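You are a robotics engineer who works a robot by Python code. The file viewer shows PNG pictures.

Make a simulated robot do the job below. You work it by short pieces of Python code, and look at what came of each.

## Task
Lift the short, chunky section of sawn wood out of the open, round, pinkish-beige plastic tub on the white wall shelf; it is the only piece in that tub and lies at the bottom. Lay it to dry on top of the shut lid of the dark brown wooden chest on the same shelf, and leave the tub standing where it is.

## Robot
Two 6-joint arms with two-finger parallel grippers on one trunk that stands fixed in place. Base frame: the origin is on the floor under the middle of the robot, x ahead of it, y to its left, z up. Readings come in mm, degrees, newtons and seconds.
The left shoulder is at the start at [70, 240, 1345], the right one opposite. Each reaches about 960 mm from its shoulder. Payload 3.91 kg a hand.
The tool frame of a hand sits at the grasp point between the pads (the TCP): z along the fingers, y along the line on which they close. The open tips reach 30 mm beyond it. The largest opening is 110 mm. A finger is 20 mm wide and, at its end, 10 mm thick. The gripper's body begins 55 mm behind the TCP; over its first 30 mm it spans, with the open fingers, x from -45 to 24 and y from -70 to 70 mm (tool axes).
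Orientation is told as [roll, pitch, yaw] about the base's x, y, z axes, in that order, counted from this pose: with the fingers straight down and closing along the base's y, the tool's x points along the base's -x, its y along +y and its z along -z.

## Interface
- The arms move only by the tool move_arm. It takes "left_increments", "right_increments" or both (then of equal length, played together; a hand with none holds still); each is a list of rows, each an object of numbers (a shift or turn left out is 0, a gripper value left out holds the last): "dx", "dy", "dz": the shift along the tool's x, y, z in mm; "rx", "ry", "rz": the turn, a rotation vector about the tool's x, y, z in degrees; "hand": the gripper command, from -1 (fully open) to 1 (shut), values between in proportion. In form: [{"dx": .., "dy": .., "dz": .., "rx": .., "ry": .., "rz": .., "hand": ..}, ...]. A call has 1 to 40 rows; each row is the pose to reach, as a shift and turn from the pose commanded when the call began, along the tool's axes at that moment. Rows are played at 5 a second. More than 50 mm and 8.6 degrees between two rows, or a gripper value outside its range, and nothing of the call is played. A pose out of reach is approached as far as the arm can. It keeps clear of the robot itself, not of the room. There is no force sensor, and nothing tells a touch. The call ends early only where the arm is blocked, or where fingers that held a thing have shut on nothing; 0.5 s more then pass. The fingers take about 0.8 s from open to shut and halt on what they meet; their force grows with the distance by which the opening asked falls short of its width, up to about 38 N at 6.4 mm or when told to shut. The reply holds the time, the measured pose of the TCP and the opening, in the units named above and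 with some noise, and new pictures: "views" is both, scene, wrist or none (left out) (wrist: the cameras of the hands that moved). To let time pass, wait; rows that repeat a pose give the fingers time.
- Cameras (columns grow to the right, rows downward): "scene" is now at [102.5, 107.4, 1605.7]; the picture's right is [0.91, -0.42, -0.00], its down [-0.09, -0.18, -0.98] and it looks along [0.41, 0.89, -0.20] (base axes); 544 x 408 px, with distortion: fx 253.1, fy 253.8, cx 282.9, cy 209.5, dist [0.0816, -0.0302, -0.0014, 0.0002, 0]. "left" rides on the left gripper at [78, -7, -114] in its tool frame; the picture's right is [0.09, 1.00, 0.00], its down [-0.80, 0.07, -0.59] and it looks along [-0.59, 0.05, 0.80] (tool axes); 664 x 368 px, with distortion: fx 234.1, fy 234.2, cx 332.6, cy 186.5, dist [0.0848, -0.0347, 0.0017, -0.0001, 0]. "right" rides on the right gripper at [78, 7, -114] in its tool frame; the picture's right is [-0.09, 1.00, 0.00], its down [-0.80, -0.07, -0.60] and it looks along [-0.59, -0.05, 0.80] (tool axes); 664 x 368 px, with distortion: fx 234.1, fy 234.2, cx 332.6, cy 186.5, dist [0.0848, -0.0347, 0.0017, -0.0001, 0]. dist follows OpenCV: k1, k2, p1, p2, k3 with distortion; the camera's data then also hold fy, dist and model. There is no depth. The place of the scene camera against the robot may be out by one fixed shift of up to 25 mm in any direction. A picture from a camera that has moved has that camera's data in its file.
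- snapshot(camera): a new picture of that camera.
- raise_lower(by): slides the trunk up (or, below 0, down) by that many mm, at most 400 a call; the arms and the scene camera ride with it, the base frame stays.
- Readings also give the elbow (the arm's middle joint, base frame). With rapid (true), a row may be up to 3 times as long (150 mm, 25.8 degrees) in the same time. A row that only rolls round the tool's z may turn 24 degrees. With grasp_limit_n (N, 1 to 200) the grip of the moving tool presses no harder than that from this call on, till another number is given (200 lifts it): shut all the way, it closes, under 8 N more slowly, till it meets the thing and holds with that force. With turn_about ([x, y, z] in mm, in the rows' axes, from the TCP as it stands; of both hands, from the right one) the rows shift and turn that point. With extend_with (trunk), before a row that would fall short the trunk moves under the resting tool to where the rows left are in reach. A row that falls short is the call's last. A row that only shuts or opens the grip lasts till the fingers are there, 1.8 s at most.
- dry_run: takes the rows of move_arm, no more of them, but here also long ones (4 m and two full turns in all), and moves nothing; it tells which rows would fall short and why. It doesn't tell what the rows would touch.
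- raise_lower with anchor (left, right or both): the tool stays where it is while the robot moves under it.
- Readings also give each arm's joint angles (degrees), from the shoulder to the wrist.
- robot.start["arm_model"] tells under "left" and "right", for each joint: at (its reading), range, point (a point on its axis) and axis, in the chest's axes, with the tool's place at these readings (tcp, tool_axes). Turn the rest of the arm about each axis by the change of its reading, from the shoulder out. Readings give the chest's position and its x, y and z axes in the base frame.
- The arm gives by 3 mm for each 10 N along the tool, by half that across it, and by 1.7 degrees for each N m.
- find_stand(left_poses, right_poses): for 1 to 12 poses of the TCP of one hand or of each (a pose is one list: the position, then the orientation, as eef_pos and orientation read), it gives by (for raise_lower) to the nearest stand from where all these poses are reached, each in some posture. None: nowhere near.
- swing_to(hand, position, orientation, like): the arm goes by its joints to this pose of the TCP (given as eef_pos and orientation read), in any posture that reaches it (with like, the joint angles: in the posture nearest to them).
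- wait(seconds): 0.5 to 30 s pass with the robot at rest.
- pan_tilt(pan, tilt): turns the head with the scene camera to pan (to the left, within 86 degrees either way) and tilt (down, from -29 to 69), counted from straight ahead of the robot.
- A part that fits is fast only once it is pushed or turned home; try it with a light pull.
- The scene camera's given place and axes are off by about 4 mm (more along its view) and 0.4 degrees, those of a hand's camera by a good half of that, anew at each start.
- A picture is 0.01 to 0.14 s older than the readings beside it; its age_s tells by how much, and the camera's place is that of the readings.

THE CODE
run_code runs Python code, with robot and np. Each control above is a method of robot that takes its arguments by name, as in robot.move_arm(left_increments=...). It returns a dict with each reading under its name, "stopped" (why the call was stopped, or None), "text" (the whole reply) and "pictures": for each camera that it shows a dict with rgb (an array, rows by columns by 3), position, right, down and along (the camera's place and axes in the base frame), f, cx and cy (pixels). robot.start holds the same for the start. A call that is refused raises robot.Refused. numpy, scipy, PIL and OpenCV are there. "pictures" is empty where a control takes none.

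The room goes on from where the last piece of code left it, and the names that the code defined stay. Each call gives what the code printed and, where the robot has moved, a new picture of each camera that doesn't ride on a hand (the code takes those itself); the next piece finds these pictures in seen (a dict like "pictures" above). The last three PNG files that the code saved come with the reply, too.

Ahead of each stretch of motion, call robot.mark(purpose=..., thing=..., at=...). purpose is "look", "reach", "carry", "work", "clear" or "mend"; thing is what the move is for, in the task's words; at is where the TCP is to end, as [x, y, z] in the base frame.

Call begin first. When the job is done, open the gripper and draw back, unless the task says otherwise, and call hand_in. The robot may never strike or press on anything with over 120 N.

Request:
begin()

```text
The code runs in /workdir/runs/start0.
t: 0.0
left_eef_pos: [462.5, 526.0, 1558.3]
left_orientation: [-0.1, 0.0, 0.0]
left_width: 110.1
left_joint angles: [-3.4, 146.1, 0.0, 76.2, 145.8, -97.9, -7.7]
left_elbow: [108.7, 471.1, 1684.2]
right_eef_pos: [352.8, -529.5, 1438.7]
right_orientation: [0.0, 0.1, 0.0]
right_width: 110.1
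right_joint angles: [23.4, 117.4, 0.0, 106.6, 122.5, -105.1, 15.3]
right_elbow: [15.1, -603.7, 1526.8]
trunk travel left (down, up): [-840.0, 100.0]
chest position: [2.6, -1.2, 1345.2]
chest axes: [[1.0, 0.0, -0.0016], [0.0, 1.0, 0.0003], [0.0016, -0.0003, 1.0]]
head pan, tilt: [65.2, 11.6]
at 0 s; pictures: scene
```

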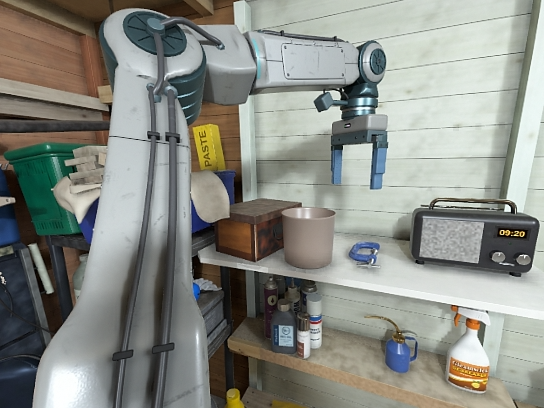

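```python
import json
from PIL import Image
print({k:v for k,v in robot.start.items() if k not in('pictures',)})
def save(p,name,s=2,box=None):
    im=Image.fromarray(p['rgb'])
    if box: im=im.crop(box)
    im=im.resize((im.width*s,im.height*s),Image.LANCZOS); im.save(name)
r=robot.snapshot(camera='scene'); S0=r['pictures']['scene']
r=robot.snapshot(camera='left'); L0=r['pictures']['left']
for p in (S0,L0): print({k:v for k,v in p.items() if k!='rgb'})
save(S0,'s0.png',6,(190,150,400,300)); save(L0,'l0.png')
```

```text
{'stopped': None, 'text': 't: 0.0\nleft_eef_pos: [462.5, 526.0, 1558.3]\nleft_orientation: [-0.1, 0.0, 0.0]\nleft_width: 110.1\nleft_joint angles: [-3.4, 146.1, 0.0, 76.2, 145.8, -97.9, -7.7]\nleft_elbow: [108.7, 471.1, 1684.2]\nright_eef_pos: [352.8, -529.5, 1438.7]\nright_orientation: [0.0, 0.1, 0.0]\nright_width: 110.1\nright_joint angles: [23.4, 117.4, 0.0, 106.6, 122.5, -105.1, 15.3]\nright_elbow: [15.1, -603.7, 1526.8]\ntrunk travel left (down, up): [-840.0, 100.0]\nchest position: [2.6, -1.2, 1345.2]\nchest axes: [[1.0, 0.0, -0.0016], [0.0, 1.0, 0.0003], [0.0016, -0.0003, 1.0]]\nhead pan, tilt: [65.2, 11.6]', 't': 0.0, 'left_eef_pos': [462.5, 526.0, 1558.3], 'left_orientation': [-0.1, 0.0, 0.0], 'left_width': 110.1, 'left_joint angles': [-3.4, 146.1, 0.0, 76.2, 145.8, -97.9, -7.7], 'left_elbow': [108.7, 471.1, 1684.2], 'right_eef_pos': [352.8, -529.5, 1438.7], 'right_orientation': [0.0, 0.1, 0.0], 'right_width': 110.1, 'right_joint angles': [23.4, 117.4, 0.0, 106.6, 122.5, -105.1, 15.3], 'right_elbow': [15.1, -603.7, 1526.8], 'trunk travel left (down, up)': [-840.0, 100.0], 'chest position': [2.6, -1.2, 1345.2], 'chest axes': [[1.0, 0.0, -0.0016], [0.0, 1.0, 0.0003], [0.0016, -0.0003, 1.0]], 'head pan, tilt': [65.2, 11.6], 'arm_model': {'left':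 {'at': [-3.44, 146.11, 0.0, 76.16, 145.82, -97.92, -7.7], 'range': [[-66.0, 170.0], [-23.0, 147.0], [0.0, 0.0], [2.0, 144.0], [-164.0, 164.0], [-115.0, 115.0], [-172.0, 172.0]], 'point': [[67.8, 166.2, 0.7], [67.8, 240.4, 0.7], [73.8, 309.0, 102.6], [107.7, 469.1, 339.3], [216.9, 495.3, 371.9], [457.0, 528.0, 406.5], [457.2, 528.0, 351.5]], 'axis': [[0.0, -1.0, 0.0003], [0.9983, 0.0, -0.0585], [0.0, 0.0, 0.0], [-0.0326, 0.83, -0.5569], [-0.9809, -0.1334, -0.1414], [0.1346, -0.9909, 0.0009], [-0.0037, 0.0004, 1.0]], 'slides': [False, False, False, False, False, False, False], 'tcp': [457.7, 527.9, 216.5], 'tool_axes': [[-1.0, -0.0006, -0.0037], [-0.0006, 1.0, -0.0004], [0.0037, -0.0004, -1.0]]}, 'right': {'at': [23.45, 117.4, 0.0, 106.64, 122.46, -105.06, 15.26], 'range': [[-66.0, 170.0], [-23.0, 147.0], [0.0, 0.0], [2.0, 144.0], [-164.0, 164.0], [-115.0, 115.0], [-172.0, 172.0]], 'point': [[67.8, -165.4, 0.8], [67.8, -239.6, 0.9], [45.2, -348.8, 52.8], [10.8, -603.5, 182.0], [119.8, -591.2, 222.5], [347.7, -529.0, 286.6], [347.8, -529.0, 231.6]], 'axis': [[0.0, -1.0, 0.0003], [-0.9168, -0.0001, -0.3994], [0.0, 0.0, 0.0], [-0.3546, 0.4605, 0.8138], [0.931, 0.2543, 0.2618], [0.2632, -0.9647, 0.001], [0.0023, -0.0004, -1.0]], 'slides': [False, False, False, False, False, False, False], 'tcp': [348.1, -529.1, 96.6], 'tool_axes': [[-1.0, 0.0, -0.0023], [0.0, 1.0, -0.0004], [0.0023, -0.0004, -1.0]]}}}
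{'position': array([ 102.5,  107.4, 1605.7]), 'right': array([ 0.9077, -0.4197, -0.0016]), 'down': array([-0.0857, -0.1816, -0.9796]), 'along': array([ 0.4108,  0.8893, -0.2008]), 'f': 253.1, 'cx': 282.9, 'cy': 209.5, 'fy': 253.8, 'dist': array([ 0.0816, -0.0302, -0.0014,  0.0002,  0.    ]), 'model': 'radial', 'age_s': 0.033}
{'position': array([ 386. ,  520.1, 1673.6]), 'right': array([-8.860e-02,  9.961e-01, -3.000e-04]), 'down': array([0.8015, 0.0715, 0.5936]), 'along': array([ 0.5913,  0.0523, -0.8048]), 'f': 234.1, 'cx': 332.6, 'cy': 186.5, 'fy': 234.2, 'dist': array([ 0.0848, -0.0347,  0.0017, -0.0001,  0.    ]), 'model': 'radial', 'age_s': 0.028}
at 0 s; pictures: s0.png, l0.png
```

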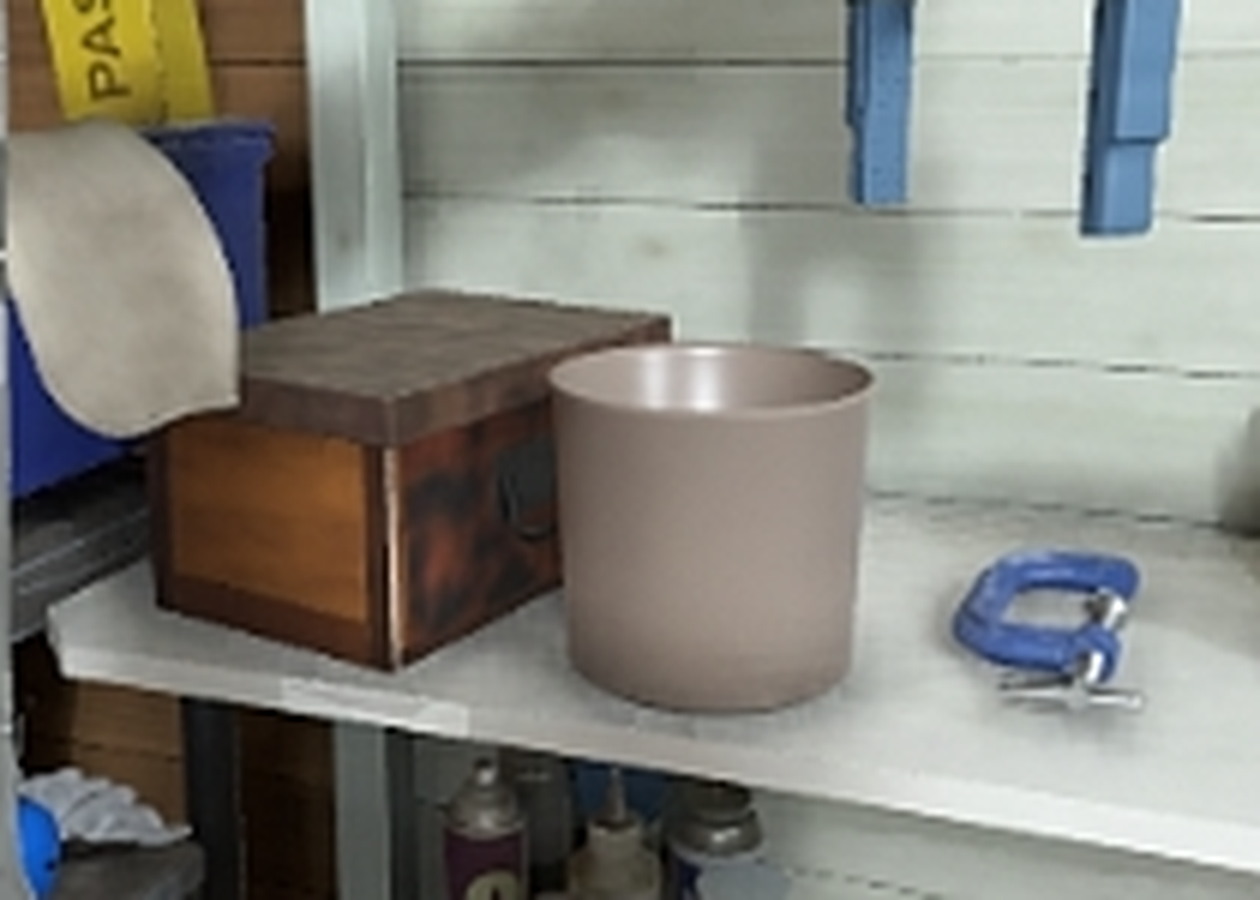

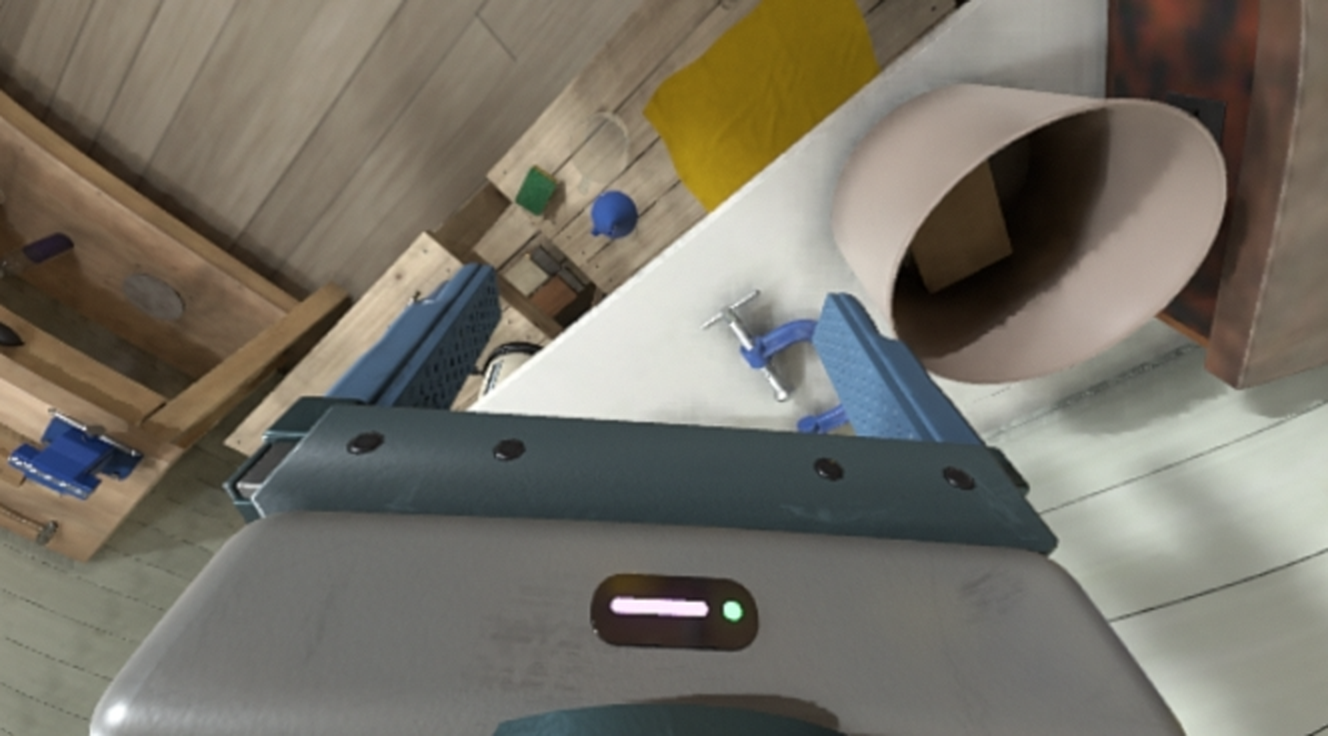

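```python
import cv2
from PIL import ImageDraw
def ray(p,u,v):
    K=np.array([[p['f'],0,p['cx']],[0,p['fy'],p['cy']],[0,0,1]])
    x,y=cv2.undistortPoints(np.array([[[u,v]]],float),K,np.array(p['dist']))[0,0] if False else cv2.undistortPointsIter(np.array([[[u,v]]],float),K,np.array(p['dist']),None,None,(3,100,1e-9))[0,0]
    d=x*np.array(p['right'])+y*np.array(p['down'])+np.array(p['along'])
    return np.array(p['position']),d/np.linalg.norm(d)
def proj(p,P):
    P=np.atleast_2d(P)-np.array(p['position'])
    z=P@p['along']; x=P@p['right']/z; y=P@p['down']/z
    k1,k2,p1,p2,k3=p['dist']; r2=x*x+y*y; f=1+k1*r2+k2*r2**2+k3*r2**3
    xd=x*f+2*p1*x*y+p2*(r2+2*x*x); yd=y*f+p1*(r2+2*y*y)+2*p2*x*y
    return np.c_[p['f']*xd+p['cx'],p['fy']*yd+p['cy']]
def onz(p,u,v,z):
    o,d=ray(p,u,v); return o+d*(z-o[2])/d[2]
def tri(*obs):
    A=np.zeros((3,3));b=np.zeros(3);rs=[ray(*o) for o in obs]
    for o,d in rs:
        M=np.eye(3)-np.outer(d,d);A+=M;b+=M@o
    P=np.linalg.solve(A,b)
    return P,[np.linalg.norm(np.cross(P-o,d)) for o,d in rs]
def grid(p,name,box,s=6,step=10,gamma=1,pts=None):
    a=p['rgb']
    if gamma!=1: a=(255*(a/255.)**gamma).astype(np.uint8)
    im=Image.fromarray(a).crop(box); im=im.resize((im.width*s,im.height*s),Image.BICUBIC)
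    d=ImageDraw.Draw(im)
    f=lambda u,v:((u-box[0]+.5)*s,(v-box[1]+.5)*s)
    if step:
      for u in range(-(-box[0]//step)*step,box[2],step):
        x,_=f(u,0); d.line([x,0,x,8],fill='yellow'); d.text((x+2,8),str(u),fill='yellow')
        for v in range(-(-box[1]//step)*step,box[3],step):
            x,y=f(u,v); d.ellipse([x-1,y-1,x+1,y+1],fill='cyan')
      for v in range(-(-box[1]//step)*step,box[3],step):
        _,y=f(0,v); d.text((2,y-5),str(v),fill='yellow')
    if pts is not None:
        for u,v in pts:
            x,y=f(u,v); d.ellipse([x-1.5,y-1.5,x+1.5,y+1.5],fill='red')
    im.save(name)
grid(S0,'s0.png',(195,185,390,290),7)
grid(L0,'l0.png',(400,0,664,210),5)
grid(L0,'l1.png',(335,130,435,230),8)
```

```text
at 0 s; pictures: s0.png, l0.png, l1.png
```

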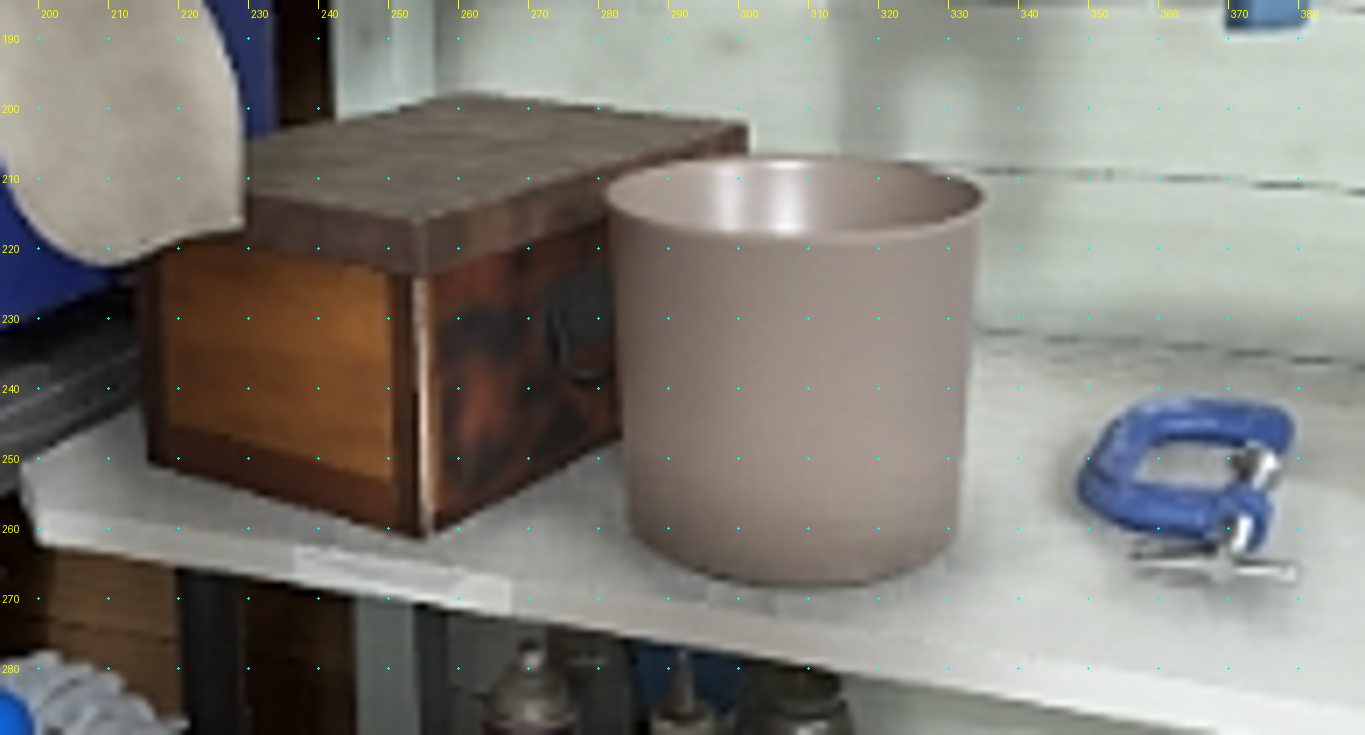

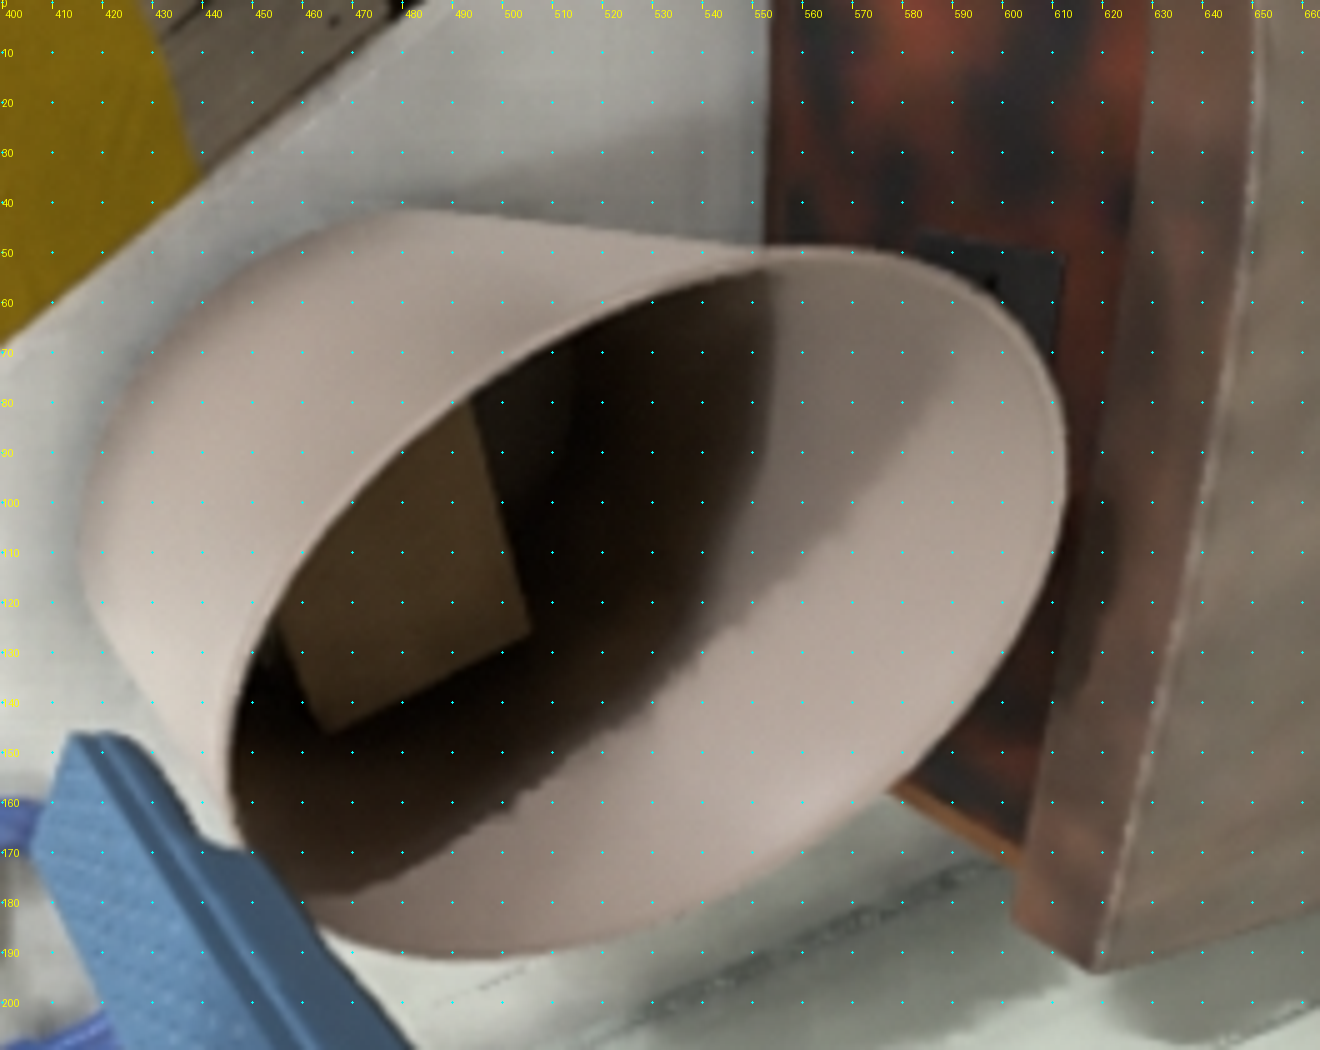

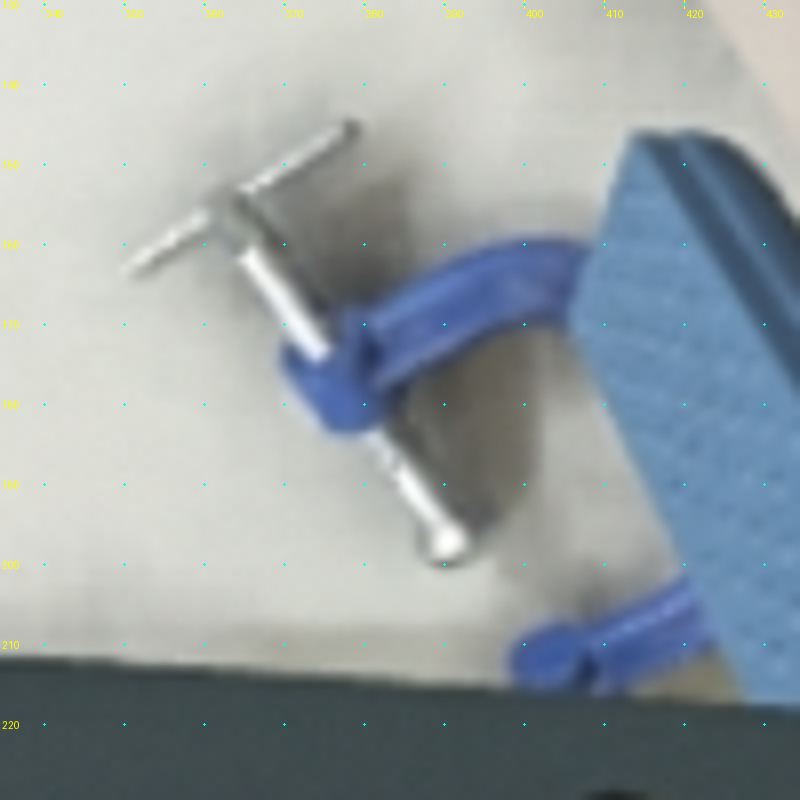

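```python
from scipy.optimize import least_squares
tips=[[462.5+a,526+s*b,1528.3] for a in(-10,10) for b in(55,65) for s in(-1,1)]
grid(S0,'s0.png',(320,135,400,200),12,pts=proj(S0,tips))
grid(L0,'l0.png',(200,110,460,220),5,pts=proj(L0,tips))
print(tri((S0,301.3,202.2),(L0,619,194)))
print(tri((S0,356,264),(L0,379,145.3)), tri((S0,380,266.5),(L0,350,163.5)), tri((S0,374.5,251),(L0,390.3,197)))
rimL=[(445,150),(449,129),(459,110),(470,97),(490,79),(510,66.5),(530,57),(550,50.5),(570,49),(590,54),(602,63),(610,76),(612.7,93),(609,113),(600,131),(590,144),(577,157),(560,169.5),(540,181),(520,188.5),(495,192),(475,189.5)]
rimS=[(280.7,212.2),(335.3,212.8),(308,206.7),(308,219),(290,208),(325,208.3),(290,217),(325,217.7)]
def res(x):
    c=x[:2];z=x[2];R=x[3]
    t=np.linspace(0,2*np.pi,3000);P=np.c_[c[0]+R*np.cos(t),c[1]+R*np.sin(t),z+0*t]
    o=[]
    for p,pts in((L0,rimL),(S0,rimS)):
        q=proj(p,P).astype(np.float32)
        o+=[cv2.pointPolygonTest(q,(float(a),float(b)),True) for a,b in pts]
    return o
s=least_squares(res,[430,660,1470,70],diff_step=1e-3);print(s.x,np.round(s.fun,1))
```

```text
(array([ 526.10952937,  863.07516545, 1453.19013478]), [np.float64(4.058027499890553), np.float64(4.058027499890568)])
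(array([ 552.9433107 ,  611.42394375, 1322.92145568]), [np.float64(0.34395937054076964), np.float64(0.3439593705406506)]) (array([ 590.5958209 ,  567.34344297, 1326.76202448]), [np.float64(1.2984198396238167), np.float64(1.2984198396236815)]) (array([ 654.80535627,  652.11944837, 1329.38799243]), [np.float64(1.1694584116738385), np.float64(1.169458411673638)])
[ 468.52525071  713.34871078 1451.79097114   71.39102032] [ 0.8 -0.1 -0.6 -0.1  0.1  0.7  0.5 -0.4 -0.5 -0.2  0.4  0.6  0.5  0.2
  0.1  0.2  0.1  0.3 -0.3 -0.7 -0.4  0.  -4.6  0.3 -1.2 -0.4 -1.7 -0.8
 -0.9  0.4]
at 0 s; pictures: s0.png, l0.png
```

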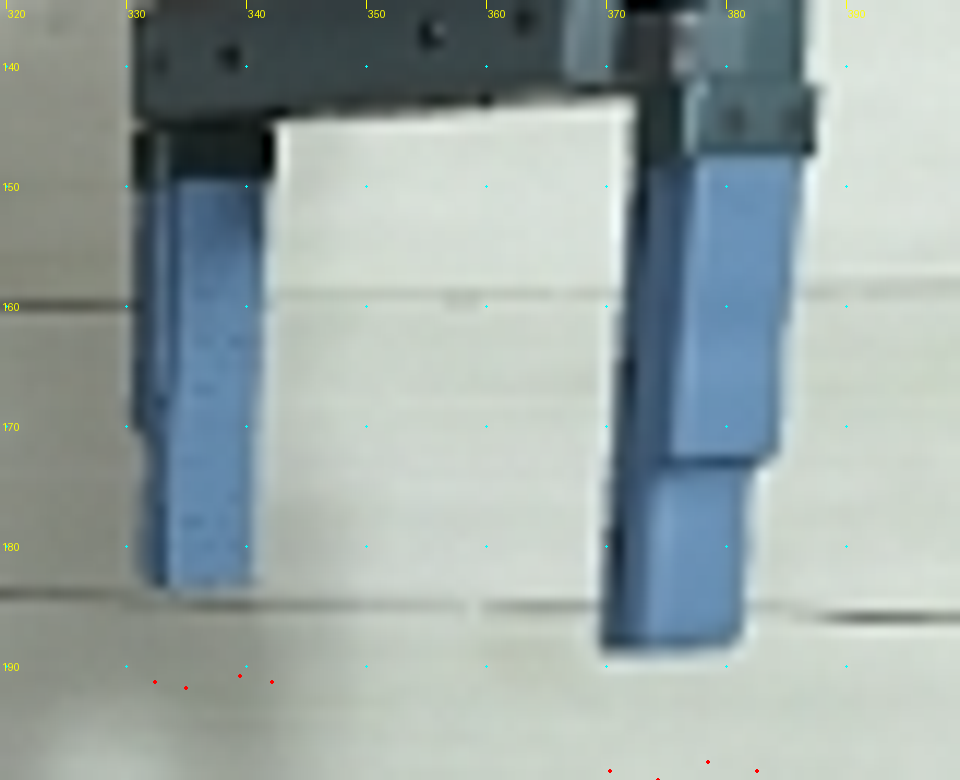

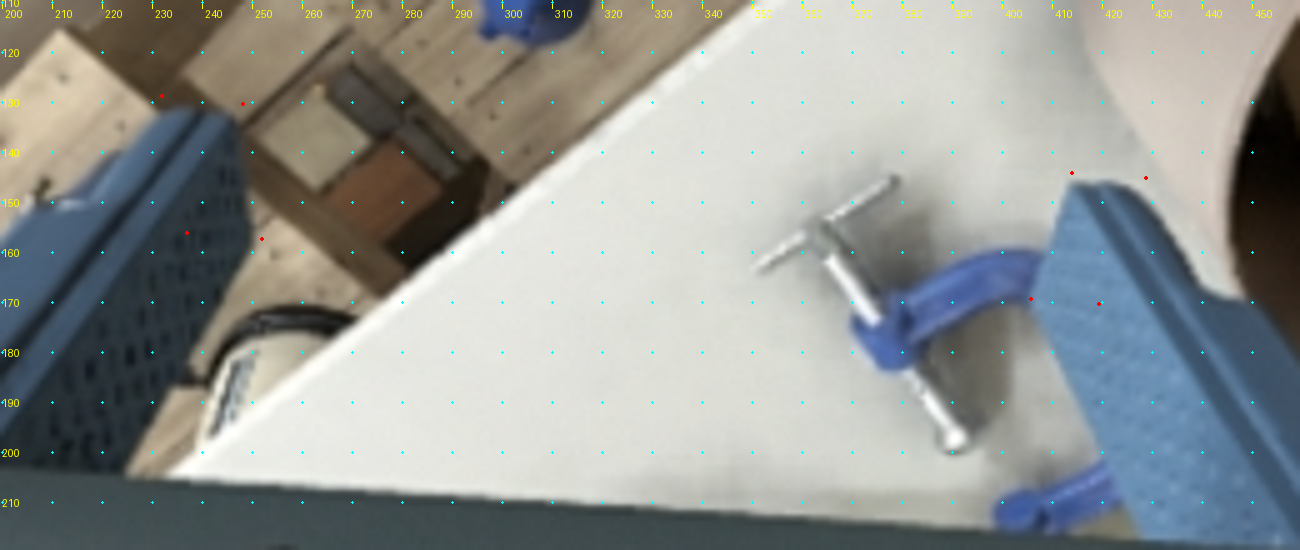

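```python
def sh(p,d):
    q=dict(p);q['position']=np.array(p['position'])+d;return q
def circ(c,z,R,n=720):
    t=np.linspace(0,2*np.pi,n,endpoint=False);return np.c_[c[0]+R*np.cos(t),c[1]+R*np.sin(t),z+0*t]
def cdist(p,P,pts):
    q=proj(p,P);o=[]
    for a in pts:
        i=np.argmin(((q-a)**2).sum(1));t=q[(i+1)%len(q)]-q[i-1];t/=np.linalg.norm(t)
        d=a-q[i];o.append(t[0]*d[1]-t[1]*d[0])
    return o
botS=[(285.5,260.5),(290,264.5),(300,267.8),(310,268.2),(320,266.7),(328,263),(331,259.5)]
botL=[(415.5,110),(417.5,92),(424,78),(433,67),(444,57),(457,48),(470,42.5)]
def res(x):
    d=x[:3];c=x[3:5];z,R,zb,Rb=x[5:9];S=sh(S0,d)
    o=cdist(L0,circ(c,z,R),np.array(rimL))+cdist(S,circ(c,z,R),np.array(rimS))+cdist(S,circ(c,zb,Rb),np.array(botS))+cdist(L0,circ(c,zb,Rb),np.array(botL))
    q=proj(S,[[452.5,591,1528.3],[472.5,581,1528.3],[452.5,471,1528.3],[472.5,461,1528.3]])-np.array([[331.3,183.2],[340.5,183.4],[369.4,188.6],[381.4,188.3]])
    o+=list(q.ravel())
    for a,b in (((301.3,202.2),(619,194)),((356,264),(379,145.3)),((380,266.5),(350,163.5))):
        o.append(tri((S,*a),(L0,*b))[1][0]*.7)
    o+=list(d/25)
    return o
s=least_squares(res,[1,1,-19,468,713,1445,72,1310,68]);print(s.x.round(1),np.round(s.fun,1))
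D=s.x[:3];S=sh(S0,D);X=s.x
print(tri((S,301.3,202.2),(L0,619,194)))
print(tri((S,356,264),(L0,379,145.3)), tri((S,380,266.5),(L0,350,163.5)), tri((S,374.5,251),(L0,390.3,197)))
P=np.r_[circ(X[3:5],X[5],X[6],60),circ(X[3:5],X[7],X[8],60)]
grid(S0,'s0.png',(195,185,390,290),7,pts=proj(S,P))
grid(L0,'l0.png',(400,0,664,210),5,pts=proj(L0,P),gamma=.5)
```

```text
[ 5.9000e+00  9.0000e-01 -1.9300e+01  4.7640e+02  7.3160e+02  1.4307e+03
  7.8100e+01  1.2908e+03  7.1400e+01] [-0.9  0.1  0.6  0.1 -0.1 -0.7 -0.5  0.5  0.6  0.3 -0.2 -0.4 -0.4 -0.1
  0.  -0.1 -0.1 -0.2  0.4  0.7  0.4 -0.1  0.3 -0.   0.3  0.5  0.2  0.3
  0.3  0.1 -0.8  0.2  0.7  0.3 -0.2 -0.9 -0.3  0.1  0.5  0.4 -0.3 -0.6
 -0.1  0.5 -0.5 -0.1  0.2 -0.3 -0.4  0.1 -0.   0.4  0.4  0.3  0.1  0.2
  0.  -0.8]
(array([ 544.8435858 ,  896.25037585, 1429.00233709]), [np.float64(0.5344756868259357), np.float64(0.534475686825909)])
(array([ 563.39047589,  617.22428383, 1300.8169637 ]), [np.float64(0.4505212466001203), np.float64(0.45052124659990644)]) (array([ 601.5128341 ,  571.02846761, 1305.73670701]), [np.float64(0.19133210195800948), np.float64(0.19133210195798508)]) (array([ 671.76197058,  661.91661461, 1305.62974853]), [np.float64(0.3226019500926068), np.float64(0.32260195009278586)])
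at 0 s; pictures: s0.png, l0.png
```

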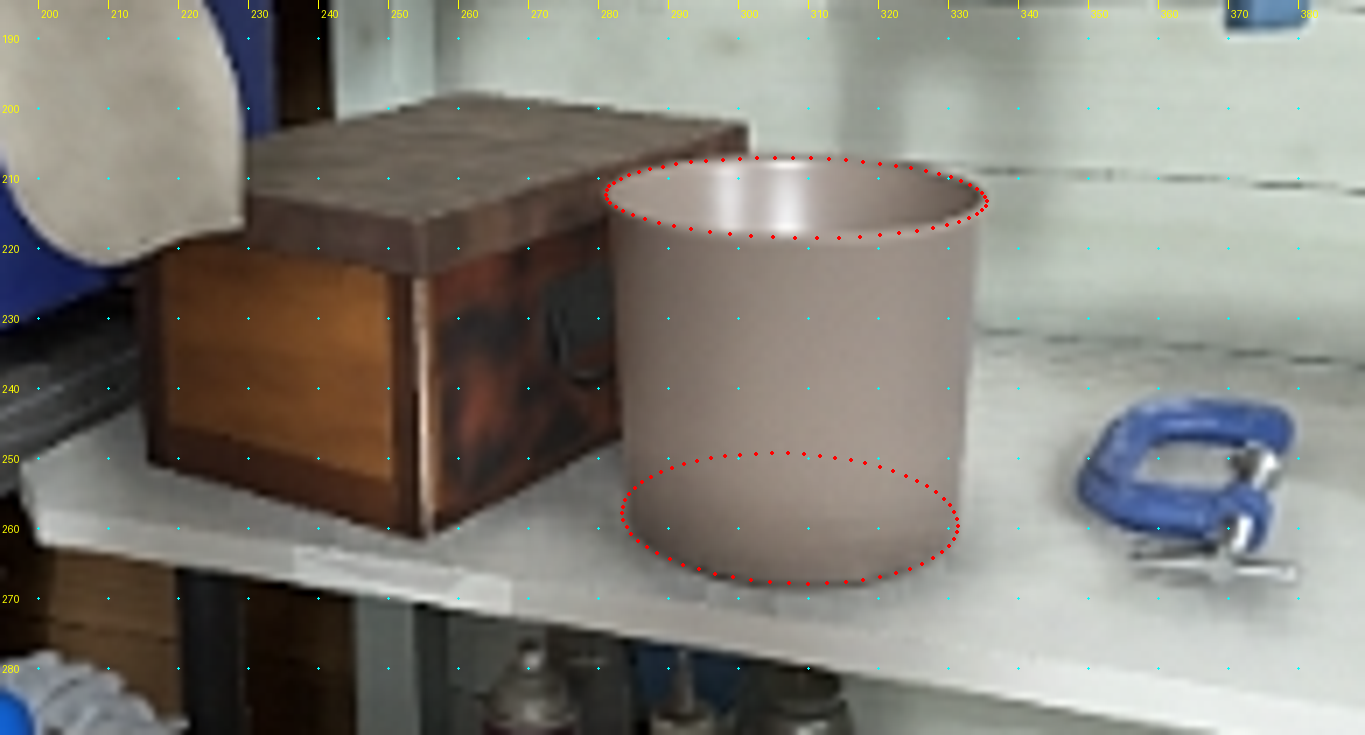

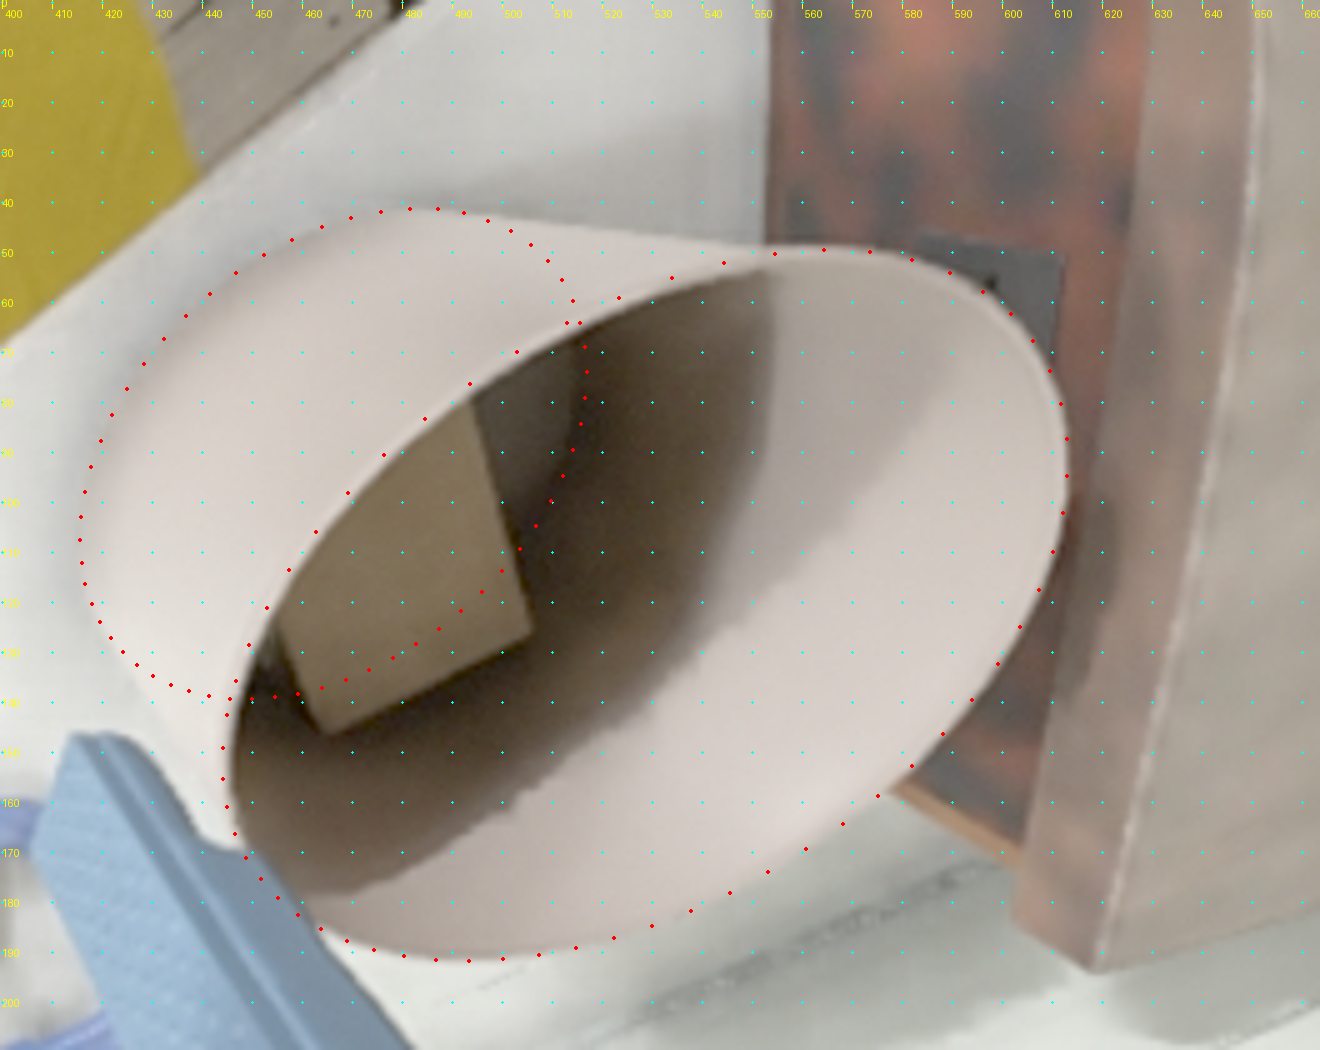

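```python
np.set_printoptions(suppress=True,precision=1)
for z in (1320,1335,1350,1365):
    a,b,c,d=[onz(L0,*q,z) for q in((465,146.5),(505.7,126),(493.5,79),(455,125))]
    print(z,a,b,c,d,np.linalg.norm(a-b),np.degrees(np.arctan2(*(b-a)[1::-1])),np.degrees(np.arctan2(*(b-c)[1::-1])),np.linalg.norm(a[:2]-X[3:5]),np.linalg.norm(b[:2]-X[3:5]))
print('chest',[onz(S,*q,1429) for q in((301.3,202.2),(254.5,215.8),(261,197.7))], [onz(S,*q,1291) for q in((255,261.5),(215.5,250.5))])
print([onz(L0,*q,1429) for q in((619,194),(651,10),(663,181))])
fr=[robot.snapshot(camera='scene')['pictures']['scene']['rgb'].astype(float) for i in range(6)]
SA=dict(S);SA['rgb']=np.mean(fr,0).astype(np.uint8)
grid(SA,'s0.png',(305,70,405,195),9,gamma=.7)
grid(L0,'l0.png',(0,100,664,368),2,step=20,gamma=.7)
R0=robot.snapshot(camera='right')['pictures']['right'];save(R0,'r0.png')
```

```text
1320 [ 545.6  751.1 1320. ] [ 507.4  796.5 1320. ] [ 444.7  745.3 1320. ] [ 511.5  720.6 1320. ] 59.32190957058775 130.04091788768378 39.24302515009519 71.84777155502621 71.87834525748552
1335 [ 538.8  741.3 1335. ] [ 502.3  784.7 1335. ] [ 442.3  735.7 1335. ] [ 506.2  712.1 1335. ] 56.805425850116016 130.04091788768372 39.24302515009524 63.1391095655894 59.080426295846266
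1350 [ 532.1  731.5 1350. ] [ 497.1  773.  1350. ] [ 439.8  726.2 1350. ] [ 500.8  703.6 1350. ] 54.28894212964429 130.04091788768366 39.24302515009523 55.62958937894893 46.28692192462074
1365 [ 525.3  721.7 1365. ] [ 492.   761.3 1365. ] [ 437.3  716.6 1365. ] [ 495.5  695.1 1365. ] 51.77245840917247 130.0409178876837 39.243025150095136 49.86395943593059 33.50288982797375
chest [array([ 544.9,  895.3, 1429. ]), array([ 323.1,  760.2, 1429. ]), array([ 449.5, 1055.6, 1429. ])] [array([ 324.8,  770.5, 1291. ]), array([ 238. ,  910.3, 1291. ])]
[array([ 544.5,  896.7, 1429. ]), array([ 359.1,  784.2, 1429. ]), array([ 520.2,  939.1, 1429. ])]
at 0 s; pictures: s0.png, l0.png, r0.png
```

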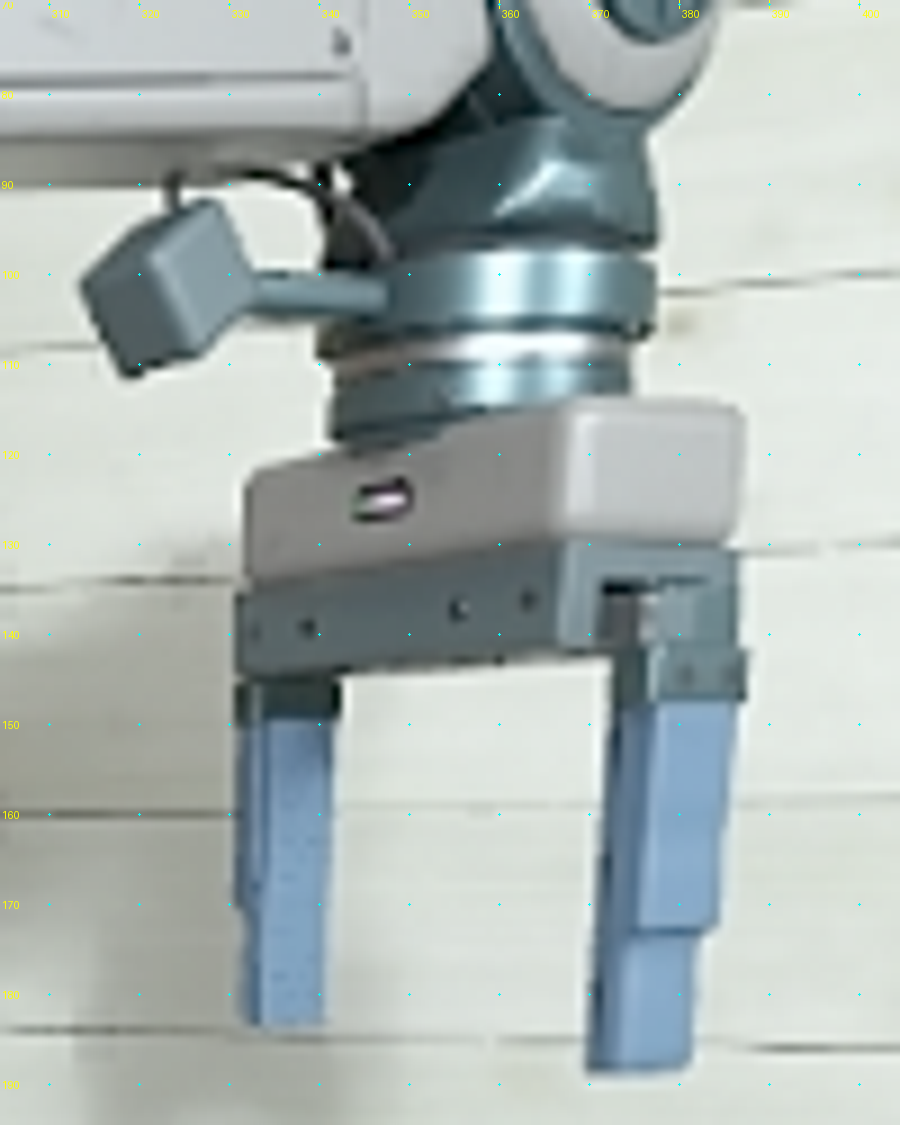

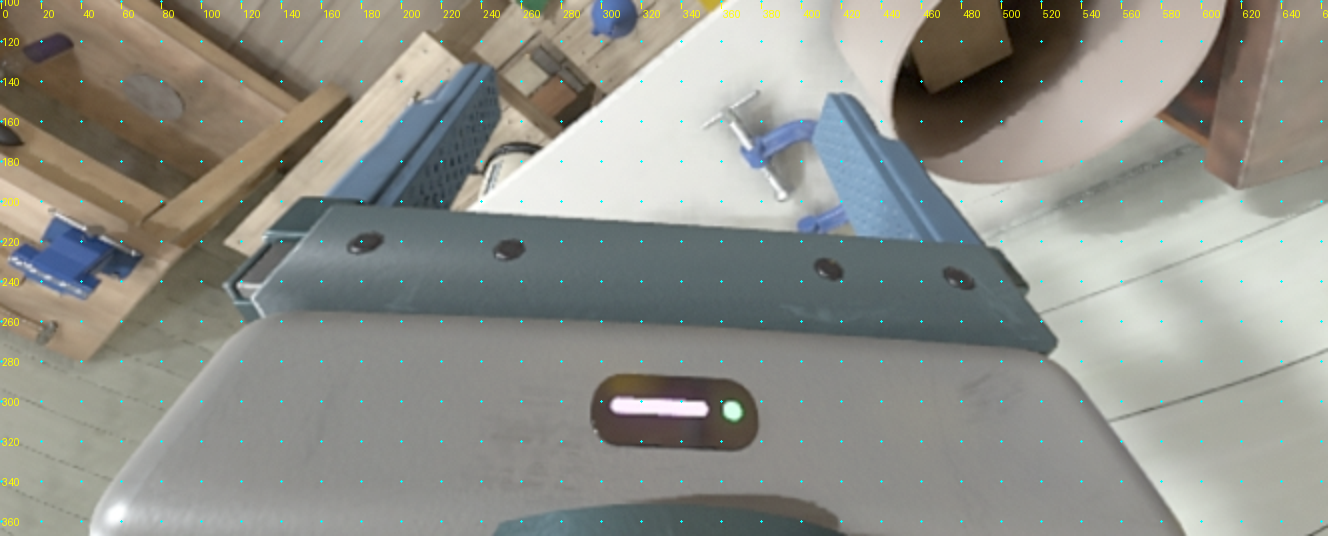

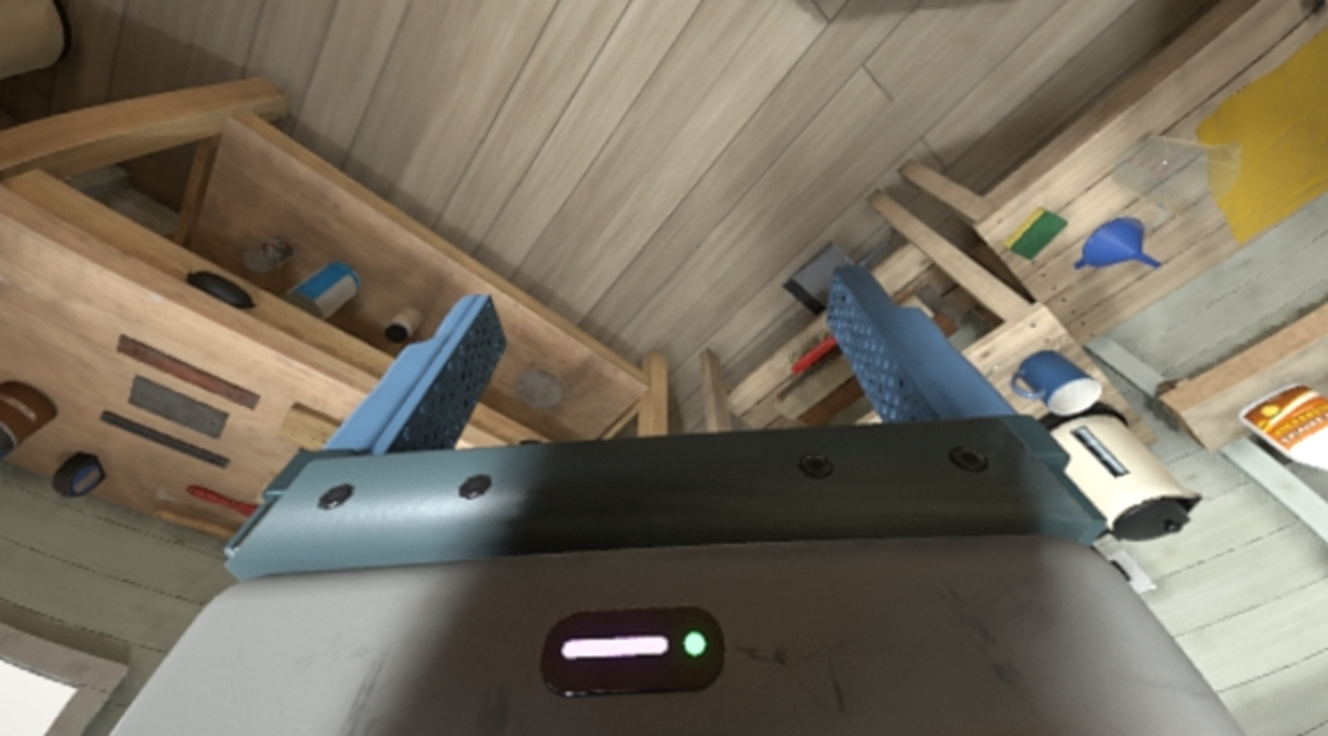

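```python
from scipy.spatial.transform import Rotation as Rot, Slerp
R0m=np.diag([-1.,1,-1])
def Rof(o): return Rot.from_euler('xyz',o,degrees=True).as_matrix()@R0m
T0=np.array(robot.start['left_eef_pos']);Rs=Rof(robot.start['left_orientation'])
tl=lambda P:Rs.T@(P-T0)
for n,a,b in (('rail low near',(366.5,141.3),(166,203)),('rail low far',(331,144),(492,223)),('rail top far',(331,135.5),(528,271)),('rail top near',(366.5,131),(122,256)),('screw',(363.2,136),(182,221)),('screw',(355.5,137),(254.5,224.5)),('screw',(338.7,139),(414,234))):
    P,e=tri((S,*a),(L0,*b));print(n,tl(P),np.round(e,1))
def box(x0,x1,y,z0,z1): return np.array([[a,b,c] for a in(x0,x1) for b in(-y,y) for c in (z0,z1)])
def edges(x0,x1,y,z0,z1,n=15):
    B=box(x0,x1,y,z0,z1);o=[]
    for i in range(8):
        for j in range(i):
            if (B[i]!=B[j]).sum()==1:o+=list(np.linspace(B[i],B[j],n))
    return np.array(o)
P=np.r_[edges(-22,22,64,-55,-75),edges(-24,24,65,-75,-100)]@Rs.T+T0
grid(SA,'s0.png',(305,70,405,195),9,gamma=.7,pts=proj(S,P))
grid(L0,'l0.png',(0,100,664,368),2,step=20,gamma=.7,pts=proj(L0,P))
print(robot.find_stand(left_poses=[[476,732,1500,0,0,40],[476,732,1340,0,0,40],[400,890,1500,0,0,40],[400,890,1460,0,0,40]]))
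```

```text
rail low near [ 22.2 -54.3 -55.1] [1. 1.]
rail low far [ 21.6  54.3 -55.4] [0.2 0.2]
rail top far [ 20.8  55.6 -73. ] [0.5 0.5]
rail top near [ 22.3 -53.3 -73.9] [2.5 2.5]
screw [ 23.  -45.3 -64.2] [0.3 0.3]
screw [ 22.9 -24.9 -64. ] [0.3 0.3]
screw [ 23.2  24.8 -63.9] [0.6 0.6]
{'stopped': None, 'text': 'by: None', 'by': None, 'pictures': {}}
at 0 s; pictures: scene, s0.png, l0.png
```

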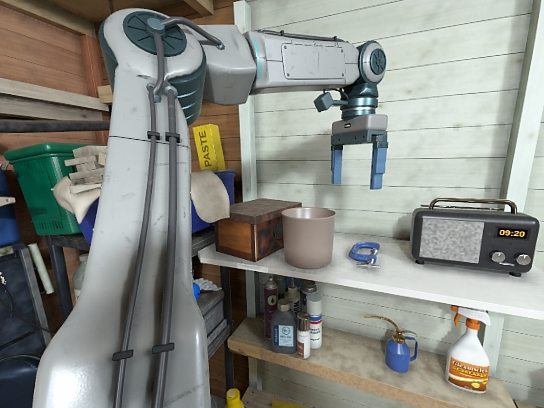

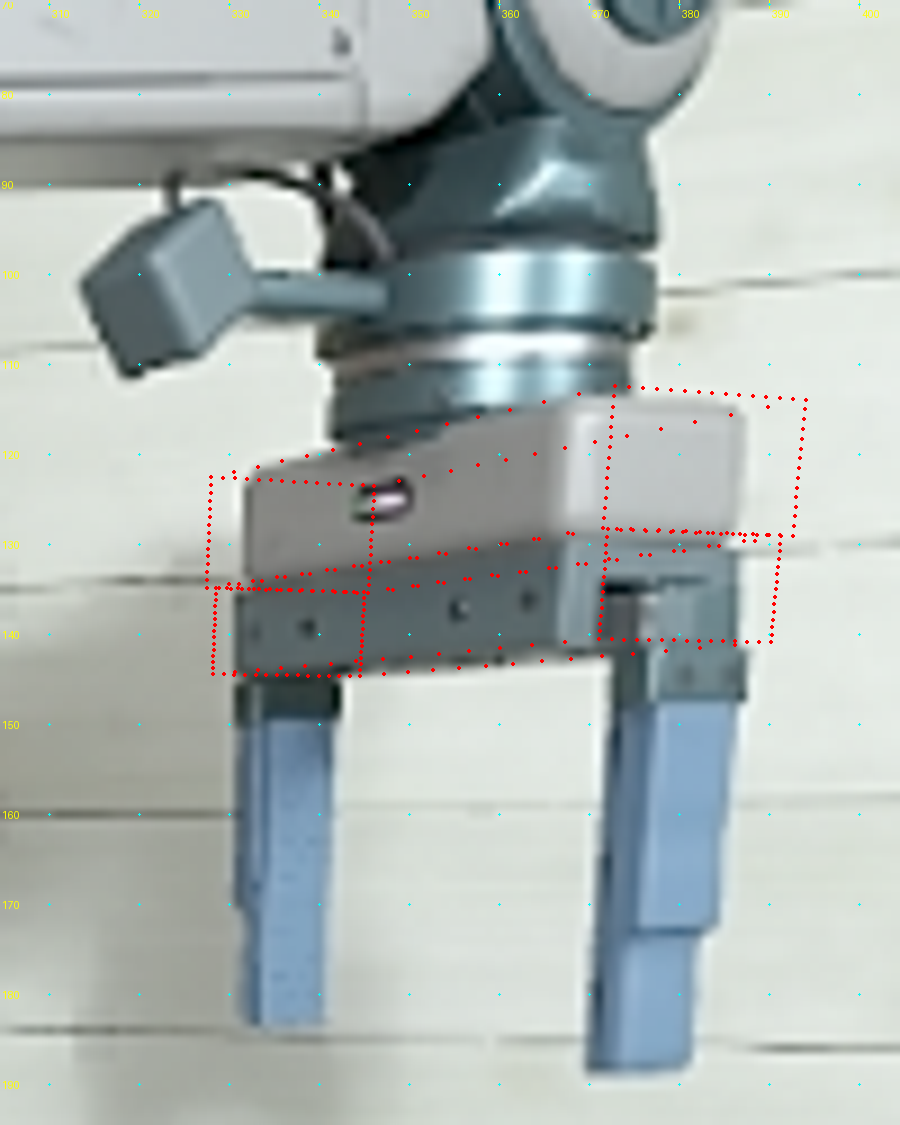

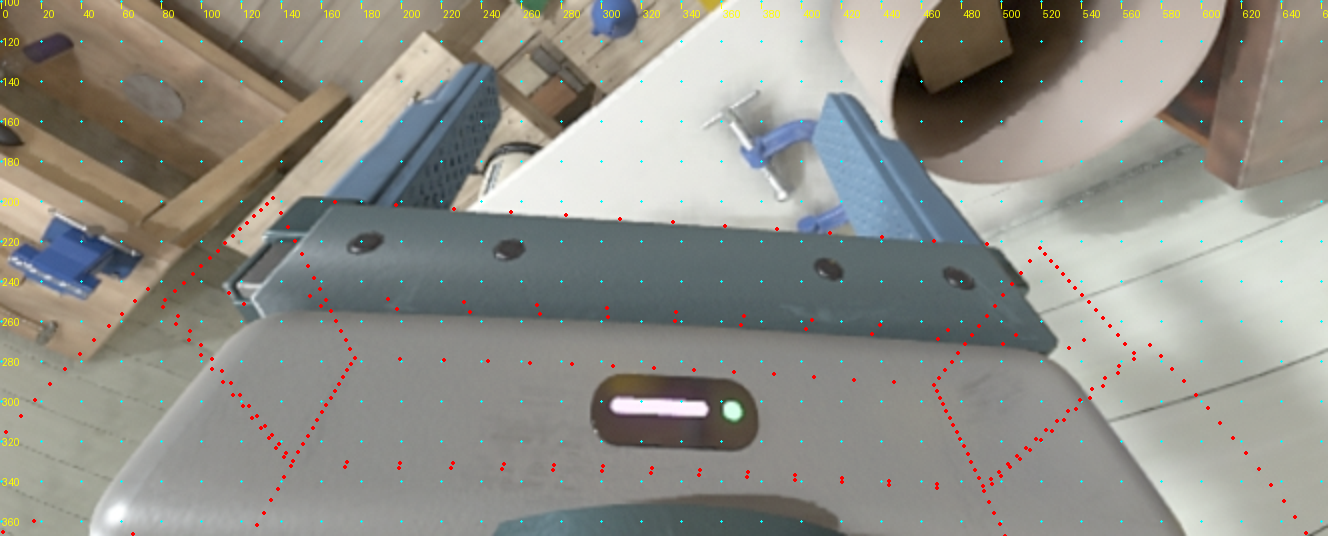

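```python
for pl in ([390,903],[385,890],[380,880],[380,865]):
  for z in (1465,1490):
    print(pl,z,robot.find_stand(left_poses=[[476,732,1520,0,0,40],[476,732,1340,0,0,40],[*pl,z,0,0,35]])['by'])
am=robot.start['arm_model']['left']
def fk(q):
    p=np.array(am['tcp']);A=np.array(am['tool_axes']).T;el=np.array(am['point'][3])
    for i in range(6,-1,-1):
        if i==2: continue
        Rr=Rot.from_rotvec(np.radians(q[i]-am['at'][i])*np.array(am['axis'][i])).as_matrix();c=np.array(am['point'][i])
        p=Rr@(p-c)+c;A=Rr@A
        if i<3: el=Rr@(el-c)+c
    return p,A,el
idx=[0,1,3,4,5,6]
def ik(P,R,q0,ch):
    def f(x):
        q=np.zeros(7);q[idx]=x;p,A,_=fk(q)
        return np.r_[p+ch-P,200*Rot.from_matrix(A@R.T).as_rotvec()]
    rg=np.array(am['range'])[idx]
    s=least_squares(f,np.array(q0)[idx],bounds=(rg[:,0],rg[:,1]));q=np.zeros(7);q[idx]=s.x
    return q,np.linalg.norm(s.fun),fk(q)[2]+ch
for up in (0,100):
    ch=T0-np.array(am['tcp'])+[0,0,up];q=am['at']
    for P,y in (([462,526,1558],0),([476,732,1520],40),([476,732,1340],40),([476,732,1490],40),([385,890,1490],32),([385,890,1460],32)):
        q,e,el=ik(np.array(P),Rof([0,0,y]),q,ch);print(up,P,q,round(e,1),el)
grid(SA,'s0.png',(0,0,544,408),2,step=0,gamma=.8)
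```

```text
[390, 903] 1465 None
[390, 903] 1490 None
[385, 890] 1465 None
[385, 890] 1490 None
[380, 880] 1465 None
[380, 880] 1490 None
[380, 865] 1465 None
[380, 865] 1490 None
0 [462, 526, 1558] [ -3.5 146.1   0.   76.2 145.8 -98.1  -7.7] 0.0 [ 112.6  467.2 1681.1]
0 [476, 732, 1520] [ -21.6  134.8    0.    40.9  136.9 -104.8    6.3] 0.0 [ 197.2  529.5 1603.9]
0 [476, 732, 1340] [-14.5 119.8   0.   67.1 122.7 -87.6  20.3] 0.0 [ 142.7  594.5 1534.6]
0 [476, 732, 1490] [ -19.   132.4    0.    47.5  134.6 -101.     9.4] 0.0 [ 181.3  541.4 1597.4]
0 [385, 890, 1490] [ -37.6  125.4    0.     6.   135.1 -109.4  -30. ] 19.9 [ 233.   572.9 1518.6]
0 [385, 890, 1460] [ -40.3  124.     0.     6.   137.2 -108.9  -30.1] 10.6 [ 235.7  578.6 1504.5]
100 [462, 526, 1558] [ -1.8 137.8   0.   90.3 137.8 -88.    0.2] 0.0 [ 101.7  514.  1745.5]
100 [476, 732, 1520] [-15.6 126.5   0.   58.7 129.1 -94.   15.3] 0.0 [ 157.1  568.  1672.4]
100 [476, 732, 1340] [-17.5 112.5   0.   73.  116.4 -79.6  24.1] 0.0 [ 138.8  617.3 1586.2]
100 [476, 732, 1490] [-14.9 124.    0.   62.3 126.7 -91.5  17.3] 0.0 [ 150.4  578.6 1659. ]
100 [385, 890, 1490] [ -29.7  119.     0.    25.   129.5 -100.   -21.6] 0.0 [ 188.4  597.2 1605.3]
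100 [385, 890, 1460] [-25.6 116.3   0.   31.8 125.5 -96.5 -18.1] 0.0 [ 169.   606.1 1597.8]
at 0 s; pictures: scene, s0.png
```

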